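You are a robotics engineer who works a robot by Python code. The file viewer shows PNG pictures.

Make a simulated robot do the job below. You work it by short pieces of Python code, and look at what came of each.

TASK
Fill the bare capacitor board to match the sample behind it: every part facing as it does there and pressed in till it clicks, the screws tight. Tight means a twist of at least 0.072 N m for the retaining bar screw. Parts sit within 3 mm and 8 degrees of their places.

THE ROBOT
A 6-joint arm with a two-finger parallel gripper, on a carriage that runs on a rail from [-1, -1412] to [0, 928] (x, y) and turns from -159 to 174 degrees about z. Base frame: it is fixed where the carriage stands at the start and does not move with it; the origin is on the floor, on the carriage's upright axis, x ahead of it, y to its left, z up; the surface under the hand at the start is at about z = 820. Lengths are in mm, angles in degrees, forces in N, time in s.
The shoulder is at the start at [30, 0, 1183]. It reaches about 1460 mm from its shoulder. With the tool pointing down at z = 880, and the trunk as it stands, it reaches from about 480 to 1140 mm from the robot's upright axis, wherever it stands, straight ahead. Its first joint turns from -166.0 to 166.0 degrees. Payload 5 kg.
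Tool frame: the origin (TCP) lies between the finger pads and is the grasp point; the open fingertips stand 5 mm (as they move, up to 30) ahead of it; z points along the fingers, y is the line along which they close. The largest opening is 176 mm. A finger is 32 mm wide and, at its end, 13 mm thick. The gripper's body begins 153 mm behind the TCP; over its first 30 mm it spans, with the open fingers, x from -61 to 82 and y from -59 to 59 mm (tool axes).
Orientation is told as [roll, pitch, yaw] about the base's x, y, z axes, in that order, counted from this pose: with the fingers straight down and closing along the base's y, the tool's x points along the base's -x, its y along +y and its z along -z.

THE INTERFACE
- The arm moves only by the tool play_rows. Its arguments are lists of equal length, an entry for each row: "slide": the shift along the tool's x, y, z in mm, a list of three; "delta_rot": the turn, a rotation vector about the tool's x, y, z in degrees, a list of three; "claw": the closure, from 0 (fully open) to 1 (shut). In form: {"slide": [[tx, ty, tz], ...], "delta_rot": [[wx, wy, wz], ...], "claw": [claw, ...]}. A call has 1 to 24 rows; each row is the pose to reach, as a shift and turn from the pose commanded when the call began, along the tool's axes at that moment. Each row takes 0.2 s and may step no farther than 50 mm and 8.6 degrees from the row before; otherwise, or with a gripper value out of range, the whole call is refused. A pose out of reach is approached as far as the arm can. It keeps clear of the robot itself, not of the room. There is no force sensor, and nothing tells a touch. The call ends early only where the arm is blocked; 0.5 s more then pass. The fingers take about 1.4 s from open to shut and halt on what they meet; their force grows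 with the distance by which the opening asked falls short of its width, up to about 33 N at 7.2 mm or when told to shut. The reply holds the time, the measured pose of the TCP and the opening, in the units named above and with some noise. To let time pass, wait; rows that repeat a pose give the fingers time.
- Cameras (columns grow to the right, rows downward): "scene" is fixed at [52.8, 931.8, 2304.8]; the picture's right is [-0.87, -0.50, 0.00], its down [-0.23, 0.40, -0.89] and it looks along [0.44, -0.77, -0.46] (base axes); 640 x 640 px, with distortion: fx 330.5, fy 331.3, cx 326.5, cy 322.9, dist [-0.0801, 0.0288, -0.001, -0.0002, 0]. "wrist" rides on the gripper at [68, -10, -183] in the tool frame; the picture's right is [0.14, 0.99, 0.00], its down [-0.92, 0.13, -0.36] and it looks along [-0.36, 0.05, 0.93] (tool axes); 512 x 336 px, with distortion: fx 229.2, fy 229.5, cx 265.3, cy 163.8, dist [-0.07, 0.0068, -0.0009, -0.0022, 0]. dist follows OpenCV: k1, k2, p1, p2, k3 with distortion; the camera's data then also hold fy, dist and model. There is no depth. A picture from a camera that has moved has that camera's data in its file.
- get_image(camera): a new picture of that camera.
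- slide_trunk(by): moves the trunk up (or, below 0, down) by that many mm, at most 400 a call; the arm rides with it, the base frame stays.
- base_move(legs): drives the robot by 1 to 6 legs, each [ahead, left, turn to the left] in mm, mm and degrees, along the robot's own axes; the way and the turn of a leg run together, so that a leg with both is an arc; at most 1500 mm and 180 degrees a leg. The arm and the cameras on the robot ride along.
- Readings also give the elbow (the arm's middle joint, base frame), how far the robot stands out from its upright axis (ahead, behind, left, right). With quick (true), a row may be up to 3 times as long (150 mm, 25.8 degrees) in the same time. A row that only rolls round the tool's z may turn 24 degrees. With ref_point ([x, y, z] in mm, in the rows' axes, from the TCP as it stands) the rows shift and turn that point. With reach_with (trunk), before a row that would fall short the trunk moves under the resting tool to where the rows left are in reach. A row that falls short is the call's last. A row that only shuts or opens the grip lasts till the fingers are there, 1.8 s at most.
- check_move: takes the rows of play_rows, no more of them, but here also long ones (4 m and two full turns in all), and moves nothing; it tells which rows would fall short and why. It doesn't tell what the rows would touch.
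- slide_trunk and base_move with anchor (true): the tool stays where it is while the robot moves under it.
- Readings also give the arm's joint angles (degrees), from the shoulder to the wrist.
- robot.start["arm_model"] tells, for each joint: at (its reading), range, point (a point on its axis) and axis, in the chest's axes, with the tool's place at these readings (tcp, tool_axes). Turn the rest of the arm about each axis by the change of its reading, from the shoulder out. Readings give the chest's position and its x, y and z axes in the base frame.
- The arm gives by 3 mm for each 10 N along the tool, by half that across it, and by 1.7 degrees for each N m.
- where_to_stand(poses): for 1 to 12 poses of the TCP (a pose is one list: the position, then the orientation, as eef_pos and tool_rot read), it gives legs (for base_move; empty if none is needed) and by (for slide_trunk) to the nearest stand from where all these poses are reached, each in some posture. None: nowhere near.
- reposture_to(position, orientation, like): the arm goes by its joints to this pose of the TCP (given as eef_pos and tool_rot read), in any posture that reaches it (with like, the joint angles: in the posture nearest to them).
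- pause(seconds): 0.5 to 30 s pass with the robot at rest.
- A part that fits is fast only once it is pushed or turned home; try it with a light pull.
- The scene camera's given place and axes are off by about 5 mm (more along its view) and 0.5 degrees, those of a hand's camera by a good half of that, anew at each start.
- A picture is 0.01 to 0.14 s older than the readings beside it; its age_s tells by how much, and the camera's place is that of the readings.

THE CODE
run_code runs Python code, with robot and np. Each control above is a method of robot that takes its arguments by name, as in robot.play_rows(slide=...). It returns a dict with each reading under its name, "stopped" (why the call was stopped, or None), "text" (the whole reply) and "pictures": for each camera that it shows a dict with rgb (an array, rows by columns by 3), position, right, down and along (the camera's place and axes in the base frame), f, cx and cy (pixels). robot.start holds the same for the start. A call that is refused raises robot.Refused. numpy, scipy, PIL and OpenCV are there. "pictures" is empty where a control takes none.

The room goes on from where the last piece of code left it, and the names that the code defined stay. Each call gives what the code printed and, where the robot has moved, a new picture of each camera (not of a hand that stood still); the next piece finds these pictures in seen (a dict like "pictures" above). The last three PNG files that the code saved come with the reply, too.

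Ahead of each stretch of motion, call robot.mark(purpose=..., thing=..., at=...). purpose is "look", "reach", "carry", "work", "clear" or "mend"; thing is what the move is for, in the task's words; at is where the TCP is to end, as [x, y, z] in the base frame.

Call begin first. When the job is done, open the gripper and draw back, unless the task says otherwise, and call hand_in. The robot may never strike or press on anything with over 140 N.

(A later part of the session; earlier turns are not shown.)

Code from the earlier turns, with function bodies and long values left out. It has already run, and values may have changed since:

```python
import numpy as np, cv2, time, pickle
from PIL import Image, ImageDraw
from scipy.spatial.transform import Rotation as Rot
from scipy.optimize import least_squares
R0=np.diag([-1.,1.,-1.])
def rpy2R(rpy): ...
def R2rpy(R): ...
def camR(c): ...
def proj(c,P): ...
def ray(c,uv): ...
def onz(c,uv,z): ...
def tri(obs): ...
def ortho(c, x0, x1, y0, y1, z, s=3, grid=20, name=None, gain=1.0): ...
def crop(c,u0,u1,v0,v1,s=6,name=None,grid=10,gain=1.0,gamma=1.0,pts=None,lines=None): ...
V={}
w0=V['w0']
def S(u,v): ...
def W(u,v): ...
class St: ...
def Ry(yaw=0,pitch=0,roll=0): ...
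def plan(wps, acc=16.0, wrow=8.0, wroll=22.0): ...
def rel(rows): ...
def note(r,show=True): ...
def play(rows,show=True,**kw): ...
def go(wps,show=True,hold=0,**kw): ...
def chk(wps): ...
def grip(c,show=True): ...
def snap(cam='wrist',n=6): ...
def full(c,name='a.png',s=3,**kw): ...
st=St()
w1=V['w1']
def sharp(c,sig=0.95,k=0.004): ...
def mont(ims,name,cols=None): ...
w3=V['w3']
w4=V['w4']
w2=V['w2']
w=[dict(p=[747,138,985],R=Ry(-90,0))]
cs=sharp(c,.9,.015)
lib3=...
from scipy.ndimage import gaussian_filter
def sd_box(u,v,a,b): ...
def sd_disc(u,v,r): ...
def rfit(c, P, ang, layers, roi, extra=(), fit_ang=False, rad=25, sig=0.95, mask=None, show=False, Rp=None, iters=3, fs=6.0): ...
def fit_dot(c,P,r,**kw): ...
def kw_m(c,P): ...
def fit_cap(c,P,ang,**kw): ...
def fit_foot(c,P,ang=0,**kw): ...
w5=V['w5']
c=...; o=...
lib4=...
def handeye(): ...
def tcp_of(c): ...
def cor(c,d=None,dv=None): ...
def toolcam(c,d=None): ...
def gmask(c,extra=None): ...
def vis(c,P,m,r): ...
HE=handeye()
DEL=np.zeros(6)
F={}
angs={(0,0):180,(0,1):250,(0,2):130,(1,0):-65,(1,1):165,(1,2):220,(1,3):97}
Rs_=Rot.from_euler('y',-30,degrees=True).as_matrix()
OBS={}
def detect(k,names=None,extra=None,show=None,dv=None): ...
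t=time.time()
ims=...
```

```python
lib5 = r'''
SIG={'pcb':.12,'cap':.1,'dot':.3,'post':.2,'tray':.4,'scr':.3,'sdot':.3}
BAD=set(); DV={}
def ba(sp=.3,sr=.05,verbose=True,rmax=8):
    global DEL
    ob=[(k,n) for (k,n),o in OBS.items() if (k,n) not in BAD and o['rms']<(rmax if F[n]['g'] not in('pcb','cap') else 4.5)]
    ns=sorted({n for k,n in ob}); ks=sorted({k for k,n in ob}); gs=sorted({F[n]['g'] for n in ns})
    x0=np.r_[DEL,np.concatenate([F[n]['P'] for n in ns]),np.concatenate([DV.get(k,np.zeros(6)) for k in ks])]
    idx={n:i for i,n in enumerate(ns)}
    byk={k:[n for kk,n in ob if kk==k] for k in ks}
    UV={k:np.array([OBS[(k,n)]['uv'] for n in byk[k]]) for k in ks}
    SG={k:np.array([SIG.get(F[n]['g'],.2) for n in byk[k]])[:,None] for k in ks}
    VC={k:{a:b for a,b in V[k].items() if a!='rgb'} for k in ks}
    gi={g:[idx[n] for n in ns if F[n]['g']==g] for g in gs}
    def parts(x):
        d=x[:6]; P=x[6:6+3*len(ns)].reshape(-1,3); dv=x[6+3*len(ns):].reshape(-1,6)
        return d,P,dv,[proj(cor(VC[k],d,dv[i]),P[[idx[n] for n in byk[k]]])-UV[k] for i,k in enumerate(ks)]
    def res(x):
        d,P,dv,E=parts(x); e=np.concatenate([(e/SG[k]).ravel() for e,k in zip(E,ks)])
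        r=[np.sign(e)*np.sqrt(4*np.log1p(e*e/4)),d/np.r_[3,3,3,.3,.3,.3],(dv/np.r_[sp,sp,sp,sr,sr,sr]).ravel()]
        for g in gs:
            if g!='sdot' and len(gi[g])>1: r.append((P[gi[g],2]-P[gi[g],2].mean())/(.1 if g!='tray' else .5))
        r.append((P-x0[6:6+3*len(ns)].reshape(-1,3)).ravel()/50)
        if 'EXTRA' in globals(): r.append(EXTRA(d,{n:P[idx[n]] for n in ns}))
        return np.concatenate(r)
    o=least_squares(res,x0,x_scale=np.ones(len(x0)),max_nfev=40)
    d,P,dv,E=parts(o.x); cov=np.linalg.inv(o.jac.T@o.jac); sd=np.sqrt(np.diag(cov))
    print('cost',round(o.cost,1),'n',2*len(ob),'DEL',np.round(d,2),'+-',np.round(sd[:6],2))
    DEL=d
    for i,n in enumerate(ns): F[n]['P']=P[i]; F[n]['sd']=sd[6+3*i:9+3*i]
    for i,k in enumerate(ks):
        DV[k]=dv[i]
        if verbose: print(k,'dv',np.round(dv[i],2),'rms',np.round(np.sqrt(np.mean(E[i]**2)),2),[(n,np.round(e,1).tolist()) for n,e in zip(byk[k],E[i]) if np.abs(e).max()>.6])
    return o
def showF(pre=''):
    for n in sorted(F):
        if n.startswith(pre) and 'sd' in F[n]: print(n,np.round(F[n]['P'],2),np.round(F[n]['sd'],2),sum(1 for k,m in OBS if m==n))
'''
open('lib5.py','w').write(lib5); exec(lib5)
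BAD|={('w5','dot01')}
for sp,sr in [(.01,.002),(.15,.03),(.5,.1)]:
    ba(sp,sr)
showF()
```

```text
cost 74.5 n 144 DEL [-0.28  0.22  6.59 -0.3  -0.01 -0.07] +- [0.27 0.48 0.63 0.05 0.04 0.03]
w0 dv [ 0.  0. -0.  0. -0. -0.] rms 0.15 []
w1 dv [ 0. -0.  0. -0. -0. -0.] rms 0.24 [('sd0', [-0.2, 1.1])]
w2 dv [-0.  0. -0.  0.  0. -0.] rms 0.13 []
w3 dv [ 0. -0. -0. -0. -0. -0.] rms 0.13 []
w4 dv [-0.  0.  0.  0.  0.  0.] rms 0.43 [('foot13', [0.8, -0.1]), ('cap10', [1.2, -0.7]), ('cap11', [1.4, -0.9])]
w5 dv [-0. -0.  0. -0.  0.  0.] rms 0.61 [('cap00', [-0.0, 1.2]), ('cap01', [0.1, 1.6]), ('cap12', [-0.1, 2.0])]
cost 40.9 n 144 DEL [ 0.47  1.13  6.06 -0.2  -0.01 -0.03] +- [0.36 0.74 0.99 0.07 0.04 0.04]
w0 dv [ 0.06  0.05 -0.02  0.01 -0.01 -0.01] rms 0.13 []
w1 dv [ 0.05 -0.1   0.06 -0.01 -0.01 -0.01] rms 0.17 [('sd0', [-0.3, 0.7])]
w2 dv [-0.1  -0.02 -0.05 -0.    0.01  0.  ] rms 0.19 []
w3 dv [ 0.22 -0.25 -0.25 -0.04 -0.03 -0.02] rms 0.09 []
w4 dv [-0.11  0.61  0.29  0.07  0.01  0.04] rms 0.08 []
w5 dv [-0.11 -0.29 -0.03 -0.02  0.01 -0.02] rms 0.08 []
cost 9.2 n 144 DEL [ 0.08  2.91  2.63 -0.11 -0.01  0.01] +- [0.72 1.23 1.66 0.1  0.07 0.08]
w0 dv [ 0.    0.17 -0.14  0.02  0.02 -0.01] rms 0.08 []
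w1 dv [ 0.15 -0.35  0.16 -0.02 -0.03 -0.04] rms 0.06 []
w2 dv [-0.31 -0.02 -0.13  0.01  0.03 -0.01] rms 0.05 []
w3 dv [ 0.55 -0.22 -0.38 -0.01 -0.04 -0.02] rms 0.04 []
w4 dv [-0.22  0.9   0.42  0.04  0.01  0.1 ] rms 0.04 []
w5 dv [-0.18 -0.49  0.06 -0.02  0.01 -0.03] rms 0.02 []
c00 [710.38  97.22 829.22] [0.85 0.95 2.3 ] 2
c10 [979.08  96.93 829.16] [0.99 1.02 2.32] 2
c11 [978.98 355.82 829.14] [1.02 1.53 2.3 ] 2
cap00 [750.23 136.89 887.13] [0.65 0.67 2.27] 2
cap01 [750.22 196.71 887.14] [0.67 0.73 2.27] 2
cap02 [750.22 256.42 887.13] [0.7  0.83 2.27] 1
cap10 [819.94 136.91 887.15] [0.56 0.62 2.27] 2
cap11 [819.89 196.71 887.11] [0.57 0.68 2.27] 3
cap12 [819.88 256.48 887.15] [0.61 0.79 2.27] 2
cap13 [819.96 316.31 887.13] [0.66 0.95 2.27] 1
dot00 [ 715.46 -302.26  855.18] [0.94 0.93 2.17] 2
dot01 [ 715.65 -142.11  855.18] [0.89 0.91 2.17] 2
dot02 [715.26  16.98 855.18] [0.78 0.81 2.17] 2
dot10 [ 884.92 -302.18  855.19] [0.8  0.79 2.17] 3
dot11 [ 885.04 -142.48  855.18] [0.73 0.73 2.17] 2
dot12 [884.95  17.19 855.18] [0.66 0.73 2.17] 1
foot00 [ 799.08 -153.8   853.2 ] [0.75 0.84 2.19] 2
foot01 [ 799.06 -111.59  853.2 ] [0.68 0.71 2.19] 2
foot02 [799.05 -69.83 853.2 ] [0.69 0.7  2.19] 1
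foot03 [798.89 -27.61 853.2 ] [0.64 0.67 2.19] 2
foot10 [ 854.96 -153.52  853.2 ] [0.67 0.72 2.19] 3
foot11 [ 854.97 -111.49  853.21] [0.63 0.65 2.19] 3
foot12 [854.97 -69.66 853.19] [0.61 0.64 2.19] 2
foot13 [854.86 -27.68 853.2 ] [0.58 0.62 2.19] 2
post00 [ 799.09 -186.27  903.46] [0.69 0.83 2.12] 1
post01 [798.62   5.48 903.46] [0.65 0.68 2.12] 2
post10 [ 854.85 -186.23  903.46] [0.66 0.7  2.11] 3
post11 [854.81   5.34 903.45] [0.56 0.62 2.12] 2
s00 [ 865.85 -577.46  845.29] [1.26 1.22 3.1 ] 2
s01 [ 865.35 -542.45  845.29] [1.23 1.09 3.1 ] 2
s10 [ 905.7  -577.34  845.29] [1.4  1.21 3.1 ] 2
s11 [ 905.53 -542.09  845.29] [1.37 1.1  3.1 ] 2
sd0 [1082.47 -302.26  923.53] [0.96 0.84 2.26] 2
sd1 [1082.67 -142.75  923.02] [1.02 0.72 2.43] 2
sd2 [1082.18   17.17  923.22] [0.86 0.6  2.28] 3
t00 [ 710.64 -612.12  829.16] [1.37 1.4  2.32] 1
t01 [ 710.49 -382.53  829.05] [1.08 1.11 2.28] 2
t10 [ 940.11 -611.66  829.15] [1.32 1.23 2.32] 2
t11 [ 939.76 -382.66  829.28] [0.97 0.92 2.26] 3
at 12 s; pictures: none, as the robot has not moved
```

```python
def onplane(c,uv,ax,val):
    v=ray(c,np.array(uv,float)); return c['position']+v*((val-c['position'][ax])/v[...,ax])[...,None]
w3s=sharp(w3,.9,.015); w5s=sharp(w5,.9,.015)
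mont([crop(w3s,135,175,115,175,s=9,grid=5),crop(w3s,352,402,145,215,s=9,grid=5),crop(w5s,215,250,120,175,s=9,grid=5),crop(w5s,285,320,130,190,s=9,grid=5)],'a.png')
for d in [np.zeros(6),DEL]:
    tc=toolcam(w3,d); print('cam',np.round(tc['position'],2))
    for n,uv,y in [('L near',[160.5,126],-88),('L far',[162.5,162],-88),('R near',[372.2,154.2],88),('R far',[361.2,186.8],88),('L pad1 top near',[133,138],-88),('L pad1 top far',[137,181],-88),('L pad2 top near',[73.5,167.5],-88),('L pad2 top far',[84,224],-88),
      ('53 L near',[239,129],-26.5),('53 L far',[236.5,160],-26.5),('53 R near',[296.5,137],26.5),('53 R far',[290,167],26.5),('53 L top near',[217.5,163],-26.5),('53 L top far',[215,212.5],-26.5),('53 R top near',[321,177],26.5),('53 R top far',[309.5,223],26.5)]:
        print(n,np.round(onplane(tc,uv,1,y),1))
    for n,uv in [('k1 open',[104.7,135]),('k1 outer',[85.5,137]),('k2 open',[32,163.5]),('k1 53L',[209.5,137]),('k1 53R',[327.5,153]),('k2 53L',[186,161]),('k2 53R',[352,182.3]),('tip outer L',[225.5,127]),('k1 outer 53',[194.5,138])]:
        print(n,np.round(onplane(tc,uv,0,19),1))
```

```text
cam [  67.99   -9.86 -183.6 ]
L near [ 19.  -88.   -2.8]
L far [-13.2 -88.   -0.4]
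R near [20.  88.  -4.1]
R far [-11.3  88.   -3.3]
L pad1 top near [ 20.1 -88.  -44.4]
L pad1 top far [-11.  -88.  -43.2]
L pad2 top near [ 20.2 -88.  -94.6]
L pad2 top far [ -9.7 -88.  -94.7]
53 L near [ 20.5 -26.5  16.4]
53 L far [-11.7 -26.5  23.7]
53 R near [18.9 26.5 23.2]
53 R far [-13.   26.5  27.1]
53 L top near [ 27.  -26.5 -84. ]
53 L top far [ -2.  -26.5 -81.6]
53 R top near [ 22.3  26.5 -73.5]
53 R top far [ -6.8  26.5 -74. ]
k1 open [  19.  -108.   -42.5]
k1 outer [  19.  -114.8  -50.9]
k2 open [  19.  -108.6  -94. ]
k1 53L [ 19.  -45.3 -15.7]
k1 53R [ 19.   46.  -15.6]
k2 53L [ 19.  -46.4 -67.7]
k2 53R [ 19.   47.  -67.5]
tip outer L [ 19.  -39.5  23.4]
k1 outer 53 [ 19.  -54.5 -23.3]
cam [  64.37   -9.27 -182.2 ]
L near [ 14.6 -88.   -0.1]
L far [-17.8 -88.    2.3]
R near [16.3 88.  -4. ]
R far [-14.8  88.   -3.2]
L pad1 top near [ 15.9 -88.  -42. ]
L pad1 top far [-15.5 -88.  -40.9]
L pad2 top near [ 16.1 -88.  -92.6]
L pad2 top far [-14.1 -88.  -92.8]
53 L near [ 14.7 -26.5  25.1]
53 L far [-18.7 -26.5  32.5]
53 R near [15.7 26.5 21. ]
53 R far [-15.7  26.5  24.8]
53 L top near [ 21.7 -26.5 -79.1]
53 L top far [ -8.3 -26.5 -76.7]
53 R top near [ 19.2  26.5 -74. ]
53 R top far [ -9.4  26.5 -74.5]
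k1 open [ 19.  -99.7 -52.3]
k1 outer [  19. -106.  -60.]
k2 open [  19.  -100.4  -99.6]
k1 53L [ 19.  -41.9 -27.8]
k1 53R [ 19.   42.2 -27.8]
k2 53L [ 19.  -42.9 -75.4]
k2 53R [ 19.   43.1 -75.2]
tip outer L [ 19.  -36.5   7.9]
k1 outer 53 [ 19.  -50.3 -34.8]
at 12 s; pictures: a.png
```

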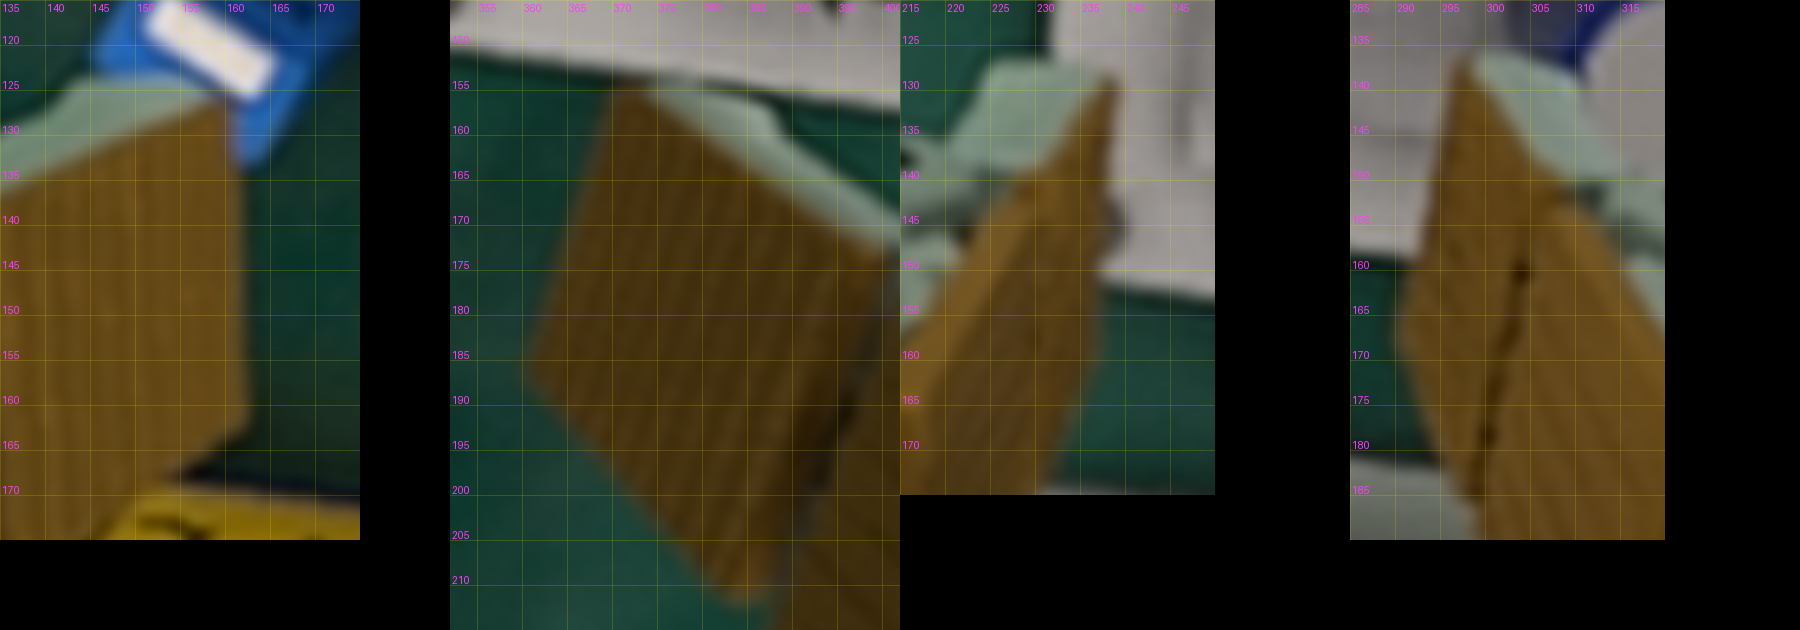

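```python
print(seen['wrist']['position'],V['w5']['position'],seen['wrist']['along'],V['w5']['along'])
a=robot.get_image(camera='wrist')['pictures']['wrist']; print(a['position'],a['age_s'])
Rk=np.array([[0,0,1.],[1,0,0],[0,1,0]])
KN={}; ims=[]
for k,L in [('w3',[('k1',-1,[104.7,135]),('k2',-1,[32,163.5]),('k1',1,W(1268,531)),('k2',1,W(1457,657))]),('w5',[('k1',-1,[209.5,137]),('k1',1,[327.5,153]),('k2',-1,[186,161]),('k2',1,[352,182.3])])]:
    tc=toolcam(V[k])
    for n,s,uv in L:
        P=onplane(tc,uv,0,16.); r=6 if n=='k1' else 6.5
        o=rfit(tc,P,0,lambda u,v,e:[sd_disc(u,v,e[0])],lambda u,v,e:sd_disc(u,v,e[0]+4),extra=[r],rad=14,Rp=Rk,show=True)
        KN[(k,n,s)]=o['uv']; ims.append(o['im']); print(k,n,s,np.round(o['P'],2),o['e'],o['rms'])
mont(ims,'a.png',3)
def EXTRA(d,P):
    r=[]
    tc=toolcam({a:b for a,b in V['w3'].items() if a!='rgb'},d)
    for k in ['w3','w5']:
        for n in ['k1','k2']:
            L=ray(tc,KN[(k,n,-1)]); Rr=ray(tc,KN[(k,n,1)]); o=tc['position']
            A=o+L*(16-o[0])/L[0]; B=o+Rr*(16-o[0])/Rr[0]
            r+=[(A[1]+B[1])/.6,(A[2]-B[2])/.8]
    for a,b,L in [('foot10','foot13',126),('foot00','foot03',126),('foot01','foot11',56),('foot00','foot10',56),('cap00','cap02',120),('cap10','cap13',180),('cap00','cap10',70),('cap01','cap11',70)]:
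        if a in P and b in P: r.append((np.linalg.norm(P[a]-P[b])-L)/.08)
    return np.array(r)
ba(.55,.06); showF('cap'); showF('foot'); showF('post'); print(toolcam(w3)['position'])
```

```text
[ 736.5  207.7 1166.4] [ 736.5  207.7 1166.4] [ 0.0578 -0.361  -0.9307] [ 0.0578 -0.361  -0.9307]
[ 736.5  207.7 1166.4] 0.031
w3 k1 -1 [  16.   -105.36  -43.94] [5.2504425] 2.5483868201811877
w3 k2 -1 [  16.   -106.29  -94.05] [5.46972645] 2.7687248797815736
w3 k1 1 [ 16.   107.93 -42.64] [5.36227125] 3.284282829409729
w3 k2 1 [ 16.   109.34 -93.21] [5.43650236] 2.6048727942391348
w5 k1 -1 [ 16.   -43.78 -18.13] [5.2493639] 3.1635112133668972
w5 k1 1 [ 16.    45.62 -17.73] [5.42003213] 1.882786764049312
w5 k2 -1 [ 16.   -44.93 -68.47] [5.74531387] 2.317385917019001
w5 k2 1 [ 16.    46.91 -68.17] [5.43226822] 2.1367177185164565
cost 13.1 n 144 DEL [-0.9   2.44  2.13 -0.08 -0.01  0.09] +- [0.24 0.99 1.48 0.08 0.05 0.04]
w0 dv [-0.46  0.25 -0.24  0.01  0.03  0.02] rms 0.08 []
w1 dv [-0.03 -0.54 -0.05 -0.03 -0.   -0.01] rms 0.06 []
w2 dv [-0.19 -0.07 -0.08  0.    0.01 -0.01] rms 0.06 []
w3 dv [ 0.64  0.1  -0.5  -0.01 -0.03 -0.02] rms 0.05 []
w4 dv [-0.04  1.08  0.62  0.02 -0.01  0.1 ] rms 0.05 []
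w5 dv [ 0.09 -0.81  0.25 -0.01  0.   -0.02] rms 0.04 []
cap00 [749.56 136.95 886.6 ] [0.47 0.42 1.73] 2
cap01 [749.6  196.99 886.61] [0.48 0.43 1.73] 2
cap02 [749.69 256.94 886.6 ] [0.5  0.43 1.73] 1
cap10 [819.55 136.92 886.61] [0.47 0.4  1.73] 2
cap11 [819.58 196.91 886.58] [0.48 0.41 1.73] 3
cap12 [819.64 256.91 886.61] [0.5  0.42 1.73] 2
cap13 [819.81 316.92 886.61] [0.53 0.42 1.73] 1
foot00 [ 798.2  -154.15  852.84] [0.54 0.43 1.72] 2
foot01 [ 798.27 -112.08  852.82] [0.52 0.43 1.72] 2
foot02 [798.26 -70.19 852.83] [0.55 0.48 1.72] 1
foot03 [798.11 -28.14 852.83] [0.52 0.43 1.72] 2
foot10 [ 854.2  -154.21  852.82] [0.54 0.38 1.72] 3
foot11 [ 854.27 -112.11  852.84] [0.52 0.38 1.72] 3
foot12 [854.32 -70.23 852.83] [0.51 0.38 1.72] 2
foot13 [854.26 -28.21 852.83] [0.5  0.38 1.72] 2
post00 [ 798.31 -186.93  903.12] [0.57 0.56 1.74] 1
post01 [797.9    5.06 903.12] [0.54 0.46 1.74] 2
post10 [ 854.12 -187.    903.12] [0.53 0.38 1.74] 3
post11 [854.3    4.84 903.11] [0.49 0.41 1.74] 2
[  64.85119744  -10.32302615 -182.49707546]
at 12 s; pictures: a.png
```

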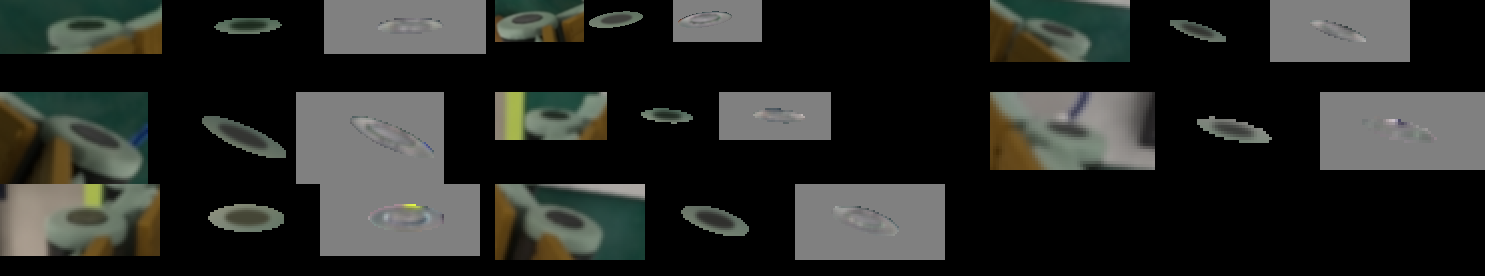

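```python
lib6 = r'''
def pnp(k,sp=.6,sr=.07,verbose=True):
    ns=[n for (kk,n),o in OBS.items() if kk==k and (kk,n) not in BAD and 'sd' in F[n] and o['rms']<(8 if F[n]['g'] not in('pcb','cap') else 4.5)]
    c0={a:b for a,b in V[k].items() if a!='rgb'}
    if not ns: DV[k]=np.zeros(6); return
    P=np.array([F[n]['P'] for n in ns]); UV=np.array([OBS[(k,n)]['uv'] for n in ns]); S=np.array([SIG.get(F[n]['g'],.2) for n in ns])[:,None]
    def res(x):
        e=((proj(cor(c0,dv=x),P)-UV)/S).ravel(); return np.r_[np.sign(e)*np.sqrt(4*np.log1p(e*e/4)),x/np.r_[sp,sp,sp,sr,sr,sr]]
    x=least_squares(lambda x:np.r_[((proj(cor(c0,dv=x),P)-UV)/S).ravel()/5,x/np.r_[sp,sp,sp,sr,sr,sr]],np.zeros(6)).x
    o=least_squares(res,x); DV[k]=o.x; E=proj(cor(c0,dv=o.x),P)-UV
    sd=np.sqrt(np.diag(np.linalg.inv(o.jac.T@o.jac)))
    if verbose: print(k,'n',len(ns),'dv',np.round(o.x,2),'sd',np.round(sd[:3],2),'rms',np.round(np.sqrt(np.mean(E**2)),2),[(n,np.round(e,1).tolist()) for n,e in zip(ns,E) if np.abs(e).max()>.5])
def cam(k): return cor(V[k],dv=DV.get(k))
def pose(k):
    p,R=tcp_of(V[k]); dv=DV.get(k,np.zeros(6)); return p+dv[:3],Rot.from_rotvec(np.radians(dv[3:])).as_matrix()@R
def offs(k,show=True):
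    p,R=pose(k); dp=p-V[k]['cmd']; dr=np.degrees(Rot.from_matrix(R@V[k]['cmdR'].T).as_rotvec())
    if show: print(k,'tcp',np.round(p,2),np.round(R2rpy(R),2),'off',np.round(dp,2),np.round(dr,2))
    return dp,dr
def unrot(R,dr): return Rot.from_rotvec(-np.radians(dr)).as_matrix()@R
NV=[5]
def look(n=4,extra=None,names=None,det=True,save=None):
    NV[0]+=1; k='w%d'%NV[0]; V[k]=snap(n=n)
    if det:
        ims=detect(k,names,extra); pnp(k)
        if save and ims: mont(ims,save,6)
    offs(k); return k
'''
open('lib6.py','w').write(lib6); exec(lib6)
dp,dr=offs('w5')
tgt=np.array([749.6,136.95,890.])
Rc=unrot(Ry(-90),dr)
robot.mark(purpose='reach',thing='capacitor 1',at=tgt.tolist())
go([dict(p=tgt-dp+[0,0,45],R=Rc,claw=.75,r=10,v=30),dict(p=tgt-dp,v=18)])
k=look(save='b.png'); full(sharp(V[k],.9,.03))
```

```text
w5 tcp [747.73 138.41 983.31] [  0.36  -0.17 -89.92] off [ 0.73  0.41 -1.69] [-0.17 -0.36  0.08]
t 13.3 cmd [748.9 136.5 891.7] [ -0.4   0.2 -90.1] | meas [748.8, 136.9, 890.5] [-0.4, 0.1, -89.7] d [-0.1  0.4 -1.2] w 43.8 j [-10.7, 43.6, 0.0, 109.4, 0.3, 27.4, 100.3] 
w6 n 5 dv [-0.35  0.14  0.04 -0.01  0.02  0.03] sd [0.08 0.05 0.17] rms 0.17 []
w6 tcp [749.03 136.46 890.04] [-5.400e-01 -7.000e-02 -8.989e+01] off [ 0.16 -0.09 -1.65] [-0.24  0.19  0.18]
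at 13 s; pictures: scene, wrist, b.png, a.png
```

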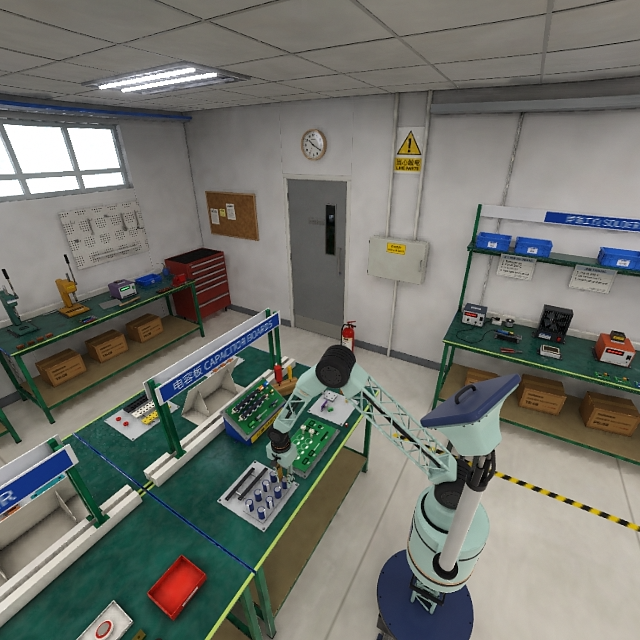

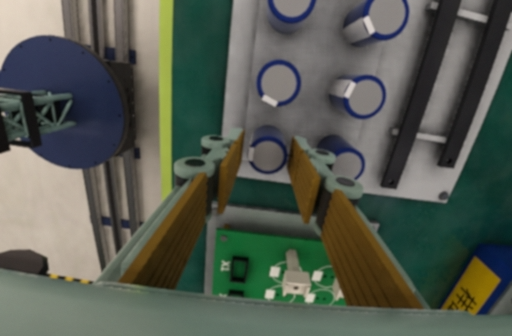

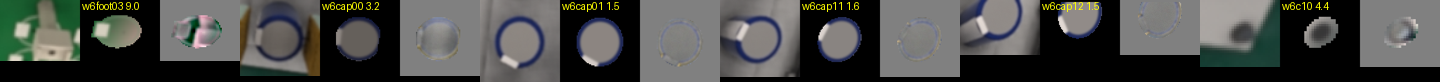

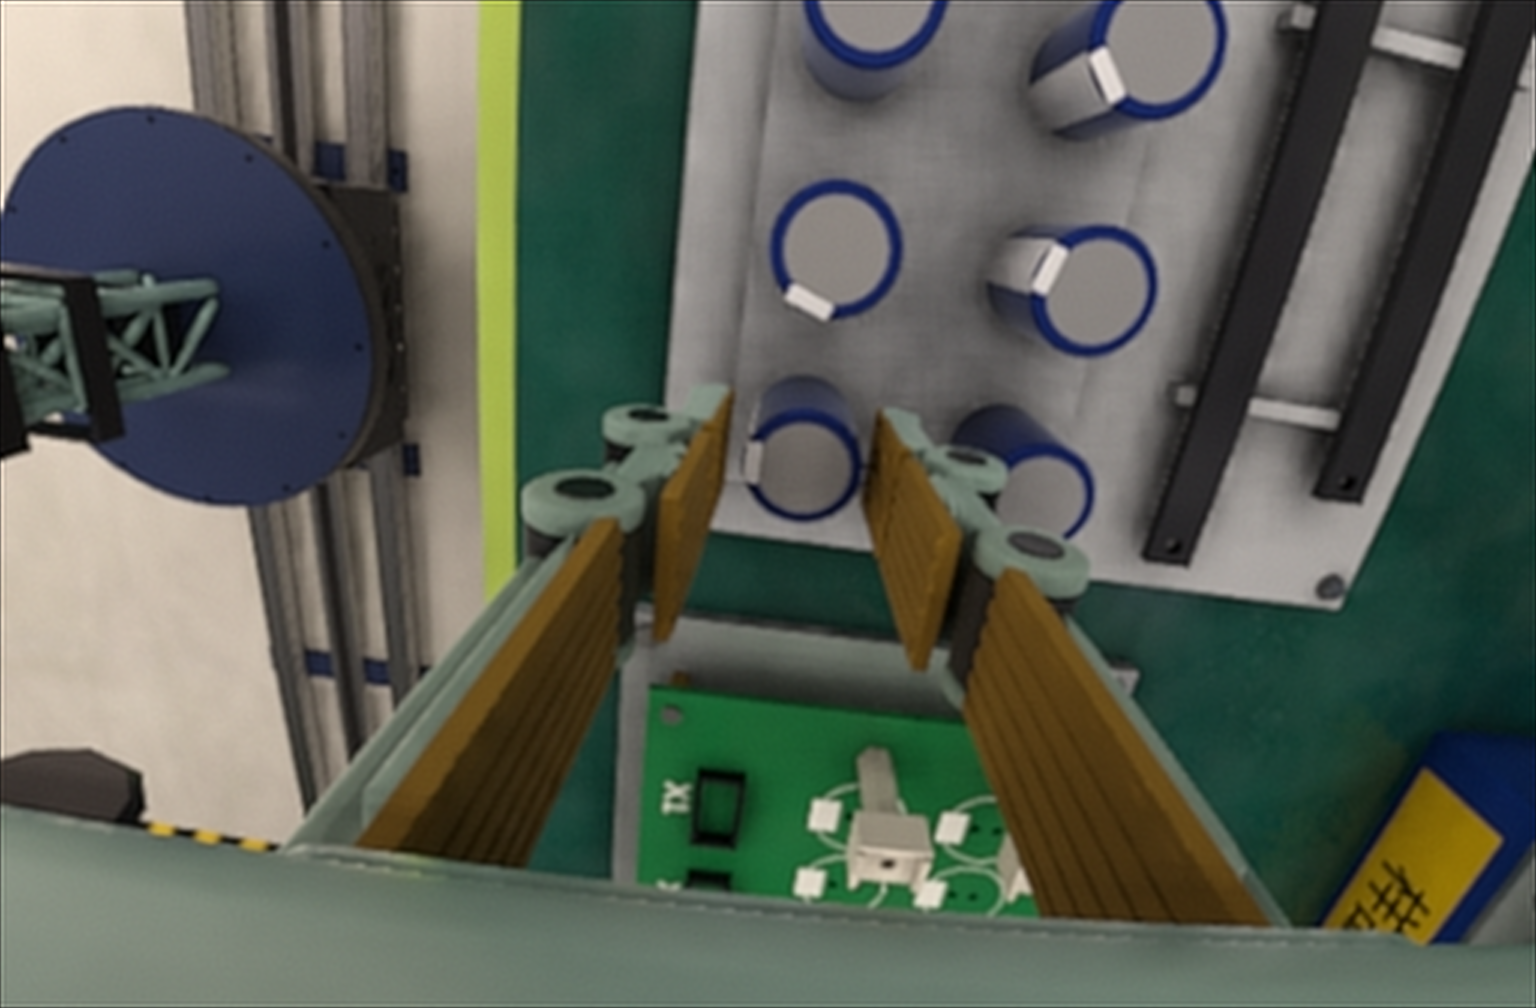

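```python
c=cam('w6')
def circ(P,r,z=None,n=48):
    a=np.linspace(0,2*np.pi,n+1); return np.c_[P[0]+r*np.cos(a),P[1]+r*np.sin(a),np.full(n+1,P[2] if z is None else z)]
L=[circ(F[n]['P'],17.5,z) for n in ['cap00','cap11','cap12','cap10','cap02'] for z in [886.6,836.6]]
crop(sharp(c,.9,.03),235,415,0,185,s=7,name='a.png',lines=L,grid=0,gamma=.8)
robot.mark(purpose='reach',thing='capacitor 1',at=[749.6,136.9,890])
grip(1.0)
k=look(save='b.png'); crop(sharp(V[k],.9,.03),200,340,100,200,s=8,name='c.png',grid=0,gamma=.8)
print(OBS[(k,'cap00')])
```

```text
t 14.1 cmd [748.9 136.5 891.7] [ -0.4   0.2 -90.1] | meas [748.7, 136.9, 890.9] [-0.4, 0.1, -89.7] d [-0.2  0.4 -0.8] w 34.7 j [-10.7, 43.6, 0.0, 109.4, 0.3, 27.4, 100.3] 
w7 n 5 dv [-0.43  0.18  0.27 -0.01  0.02  0.02] sd [0.09 0.05 0.19] rms 0.5 [('cap00', [1.5, 0.2])]
w7 tcp [748.89 136.53 890.55] [-5.10e-01 -7.00e-02 -8.99e+01] off [ 0.02 -0.01 -1.13] [-0.24  0.15  0.18]
{'P': array([748.67146542, 136.82238522, 886.60062449]), 'ang': np.float64(180.47791843337436), 'e': array([13.7635762 , 15.56224498]), 'uv': array([265.87743992, 155.60641862]), 'rms': np.float64(3.47081348370697), 'n': 911}
at 14 s; pictures: scene, wrist, a.png, b.png, c.png
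```

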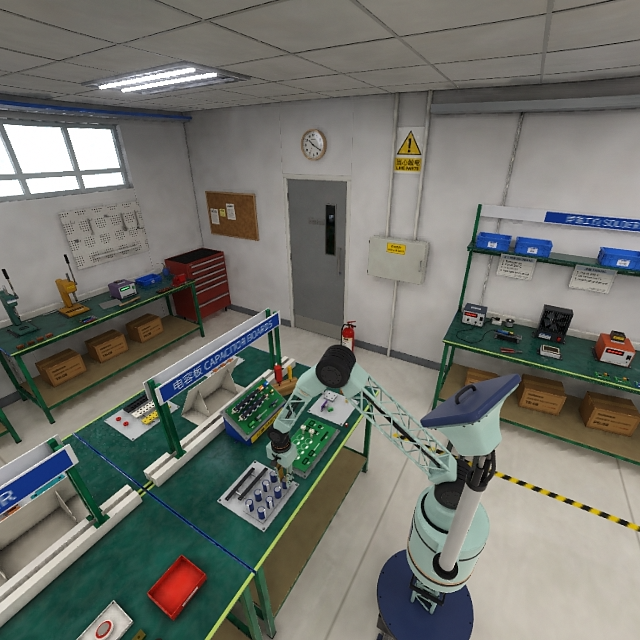

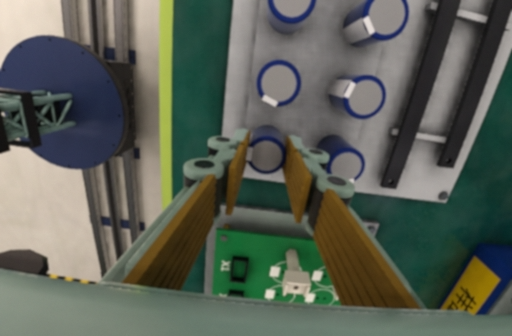

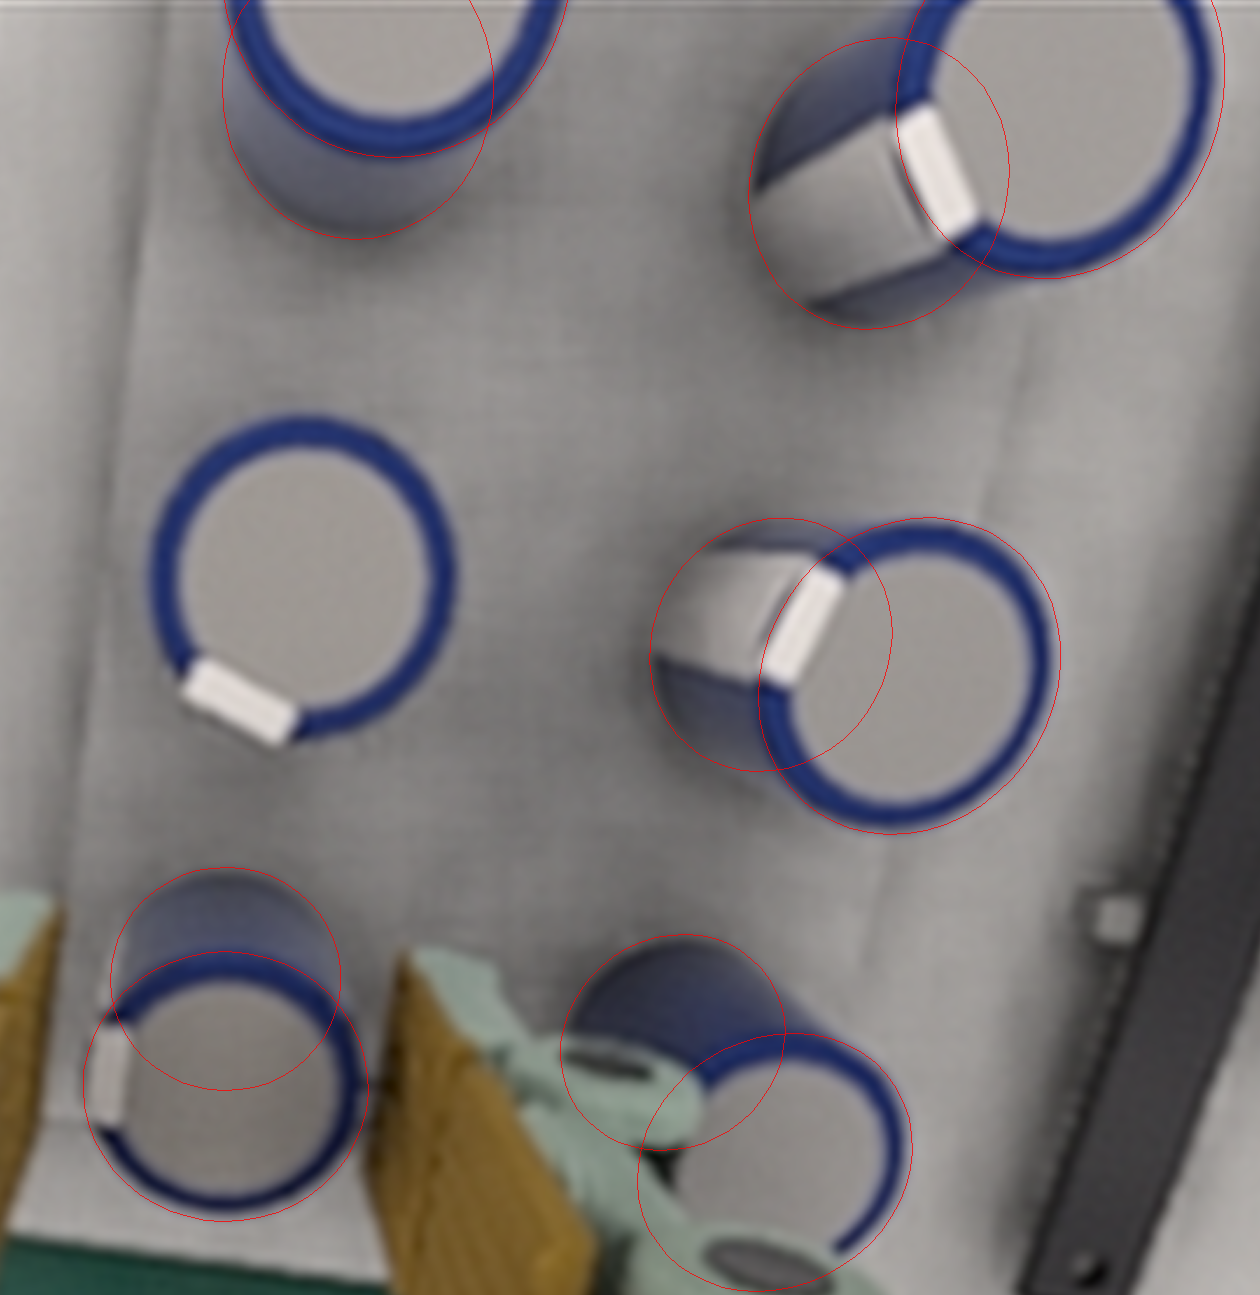

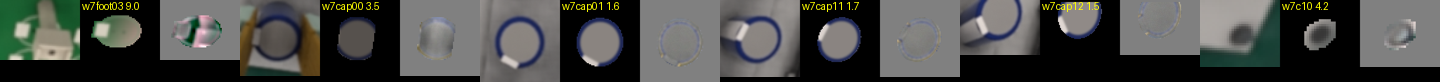

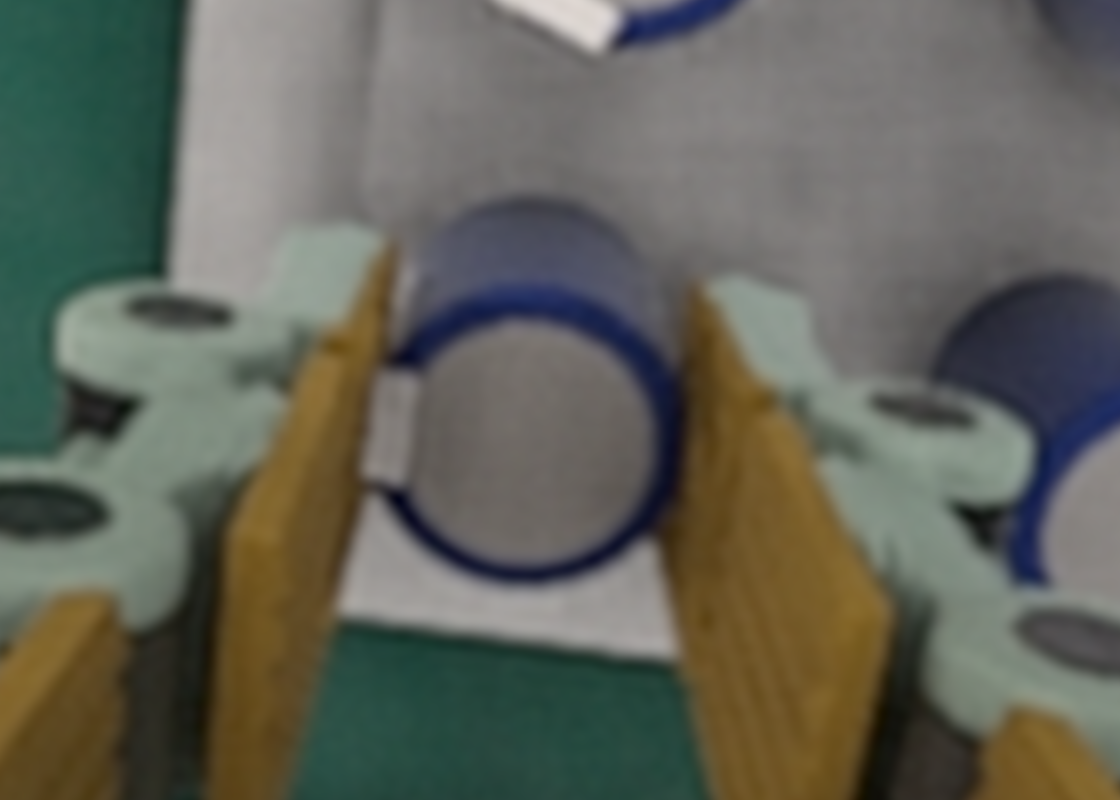

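```python
lib7 = r'''
from scipy.ndimage import map_coordinates
def samp(c,P,ch=None):
    uv=proj(c,P); im=np.asarray(c['rgb'],float)
    return np.stack([map_coordinates(im[...,i],[uv[...,1],uv[...,0]],order=3,mode='nearest') for i in range(3)],-1)
def edge_peak(prof,ts,sign=0):
    g=np.gradient(gaussian_filter(prof,2,mode='nearest'),ts); g=np.abs(g) if sign==0 else g*sign
    i=np.argmax(g[3:-3])+3; w=np.clip(g-.6*g[i],0,None)
    a=i; b=i
    while a>0 and w[a-1]>0: a-=1
    while b<len(g)-1 and w[b+1]>0: b+=1
    return (np.sum(w[a:b+1]*ts[a:b+1])/max(np.sum(w[a:b+1]),1e-9),g[i])
def cap_edge(c,P,ang,Rp=None):
    Rp=np.eye(3) if Rp is None else Rp; P=np.array(P,float)
    for it in range(3):
        A=np.radians(ang+np.arange(40,321,8)); ts=np.arange(11,16.6,.15)
        D=np.c_[np.cos(A),np.sin(A),0*A]@Rp.T
        pr=samp(c,P+D[:,None]*ts[None,:,None]); pr=pr[...,0]+pr[...,1]
        rr=np.array([edge_peak(p,ts,-1)[0] for p in pr])
        o=least_squares(lambda x:x[0]*np.cos(A)+x[1]*np.sin(A)+x[2]-rr,[0,0,14],loss='soft_l1',f_scale=.15)
        P=P+Rp@np.array([o.x[0],o.x[1],0])
        a=np.radians(ang); e1=Rp@np.array([np.cos(a),np.sin(a),0]); e2=Rp@np.array([-np.sin(a),np.cos(a),0]); t=np.arange(2.5,10.5,.15); ed=[]
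        for s in(-1,1):
            pr=np.mean([samp(c,P+e1*r+s*e2*t[:,None]) for r in(13.8,14.3,14.8)],0); ed.append(s*edge_peak(pr[:,0]+pr[:,1],t,-1)[0])
        ang+=np.degrees(np.mean(ed)/14.3)
    return dict(P=P,r=o.x[2],ang=ang,rms=np.sqrt(np.mean(o.fun**2)),tabw=ed[1]-ed[0])
AM=robot.start['arm_model']; JI=[0,1,3,4,5,6]
def fk(q):
    R=np.eye(3); t=np.zeros(3)
    for i,a in zip(JI,q):
        ax=np.array(AM['axis'][i]); ax=ax/np.linalg.norm(ax); Q=Rot.from_rotvec(ax*np.radians(a-AM['at'][i])).as_matrix(); p=np.array(AM['point'][i])
        t=t+R@(p-Q@p); R=R@Q
    return R@np.array(AM['tcp'])+t+CH,R@R0
CH=np.array([0.,0.,1183.7])
def ik(p,R,q0):
    def res(q):
        a,B=fk(q); return np.r_[a-p,300*Rot.from_matrix(B@R.T).as_rotvec()]
    return least_squares(res,q0).x
'''
open('lib7.py','w').write(lib7); exec(lib7)
BAD|={('w7','cap00'),('w6','cap00')}
for k in ['w6','w7']:
    pnp(k); o=cap_edge(cam(k),F['cap00']['P'],180); p,R=pose(k); print(k,o,'in tool',np.round(R.T@(o['P']-p),2))
print(cap_edge(cam('w7'),F['cap01']['P'],250), F['cap01']['P'])
print(st.r['text'])
qp=None
for k in ['w0','w1','w2','w3','w4','w5','w6','w7']:
    j=np.array(V[k].get('j',robot.start['joint angles']))[JI]; qc=ik(V[k]['cmd'],V[k]['cmdR'],j); qa=ik(*pose(k),j)
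    print(k,'move',np.round(qc-qp,1) if qp is not None else '','| err',np.round(qa-qc,2),'| read',np.round(j-qc,2)); qp=qc
```

```text
w6 n 4 dv [-0.45  0.19  0.01  0.01  0.01 -0.02] sd [0.09 0.06 0.22] rms 0.12 []
w6 {'P': array([749.50081107, 136.96902645, 886.60062449]), 'r': np.float64(13.706753750302212), 'ang': np.float64(180.1385980831402), 'rms': np.float64(0.04085196802897708), 'tabw': np.float64(12.618820778755108)} in tool [0.47 0.6  3.4 ]
w7 n 4 dv [-0.45  0.23  0.1   0.01  0.   -0.01] sd [0.09 0.06 0.22] rms 0.14 []
w7 {'P': array([748.20268265, 136.93401777, 886.60062449]), 'r': np.float64(13.731830901565218), 'ang': np.float64(179.9089884063308), 'rms': np.float64(0.05640986863772485), 'tabw': np.float64(12.5831762437046)} in tool [ 0.36 -0.63  3.79]
{'P': array([749.60198895, 196.94758463, 886.61283431]), 'r': np.float64(13.758895337963606), 'ang': np.float64(250.05231342358707), 'rms': np.float64(0.03159644593067282), 'tabw': np.float64(12.827949323095194)} [749.60398531 196.98978104 886.61283431]
time: 14.1
eef_pos: [748.7, 136.9, 890.9]
tool_rot: [-0.4, 0.1, -89.7]
grip_width: 34.7
joint angles: [-10.7, 43.6, 0.0, 109.4, 0.3, 27.4, 100.3]
elbow: [502.2, 88.7, 1622.2]
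joints allow a turn about the tool's z of: [70.0, -270.0]
trunk travel left (down, up): [-150.0, 200.0]
robot x, y, heading: [3.8, -0.5, 0.1]
stands out: [815.0, 247.0, 1158.0, 1642.0]
chest position: [0.4, 0.6, 1183.7]
chest axes: [[1.0, 0.0, 0.0], [0.0, 1.0, 0.0], [0.0, 0.0, 1.0]]
w0 move  | err [-0.03  0.    0.06 -0.12 -0.03  0.1 ] | read [0.04 0.02 0.06 0.01 0.01 0.06]
w1 move [ -5.1  12.6 -18.4  10.8  -6.9  -2.2] | err [-0.04 -0.01  0.28 -0.07 -0.32 -0.04] | read [-0.    0.03  0.22 -0.04 -0.22 -0.17]
w2 move [-21.8   5.  -12.9  -6.   -3.2  26. ] | err [-0.03  0.33 -0.66 -0.42  0.57  0.41] | read [ 0.04  0.24 -0.59 -0.29  0.66  0.15]
w3 move [ -4.7  -6.8  27.9  -3.5 -10.3   6.7] | err [-0.15  0.15  0.2  -0.49 -0.61  0.81] | read [-0.09  0.15  0.14 -0.29 -0.42  0.56]
w4 move [-3.5 -5.3  6.7 -1.3 11.6 39.6] | err [-0.02 -0.02  0.53 -0.39 -0.9   0.55] | read [-0.05 -0.06  0.47 -0.4  -0.82  0.46]
w5 move [-10.2  -0.8   6.3   0.   -5.5  65.1] | err [-0.13  0.05  0.19 -0.42 -0.56  0.39] | read [-0.1   0.04  0.08 -0.4  -0.42  0.31]
w6 move [ 0.2  6.9  1.1  0.5 -7.6 -0.6] | err [-0.08  0.19 -0.17 -0.42  0.19  0.32] | read [-0.05  0.05 -0.09 -0.21  0.11  0.03]
w7 move [0. 0. 0. 0. 0. 0.] | err [-0.09  0.14 -0.12 -0.41  0.14  0.3 ] | read [-0.05  0.05 -0.09 -0.21  0.11  0.03]
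at 14 s; pictures: none, as the robot has not moved
```

```python
F['cap00']['gone']=True
ZB=852.83
H=dict(top=np.array([.36,-.63,3.8]))
def cap_hull(zt): return [[x,y,z] for x in(-19,19) for y in(-20,20) for z in(zt-1,zt+58)]
S=F['foot00']['P'].copy(); Rt=Ry(-90)
tgt=S+[0,0,12]-Rt@(H['top']+[0,0,50])
off=np.array([0.2,0,-1.4])
robot.mark(purpose='carry',thing='capacitor 1',at=(tgt-[0,0,12]).round(1).tolist())
go([dict(p=[st.p[0],st.p[1],985],r=30,v=30),dict(p=[tgt[0]-off[0],tgt[1]-off[1],985],R=Rt,r=30),dict(p=tgt-off,v=18)])
k=look(save='b.png',extra=cap_hull(3.8)); full(sharp(V[k],.9,.03))
tc=toolcam(V[k]); print(cap_edge(tc,H['top'],-90))
```

```text
t 17.6 cmd [ 798.6 -154.5  920. ] [  0.   0. -90.] | meas [799.5, -154.2, 919.5] [0.0, -0.1, -89.7] d [ 0.9  0.3 -0.5] w 34.7 j [11.3, 44.2, 0.0, 101.9, 0.0, 34.0, 78.5] 
w8 n 9 dv [-0.51 -1.41 -0.63 -0.03  0.    0.04] sd [0.1  0.1  0.24] rms 0.18 [('post00', [0.0, -0.6])]
w8 tcp [ 799.12 -154.59  918.92] [ -0.1   -0.   -89.88] off [ 0.49 -0.09 -1.12] [-0.    0.1   0.12]
{'P': array([ 0.31558463, -0.63085989,  3.8       ]), 'r': np.float64(13.757616035407361), 'ang': np.float64(-90.19408200273618), 'rms': np.float64(0.06130925779081957), 'tabw': np.float64(12.982726745209497)}
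at 18 s; pictures: scene, wrist, b.png, a.png
```

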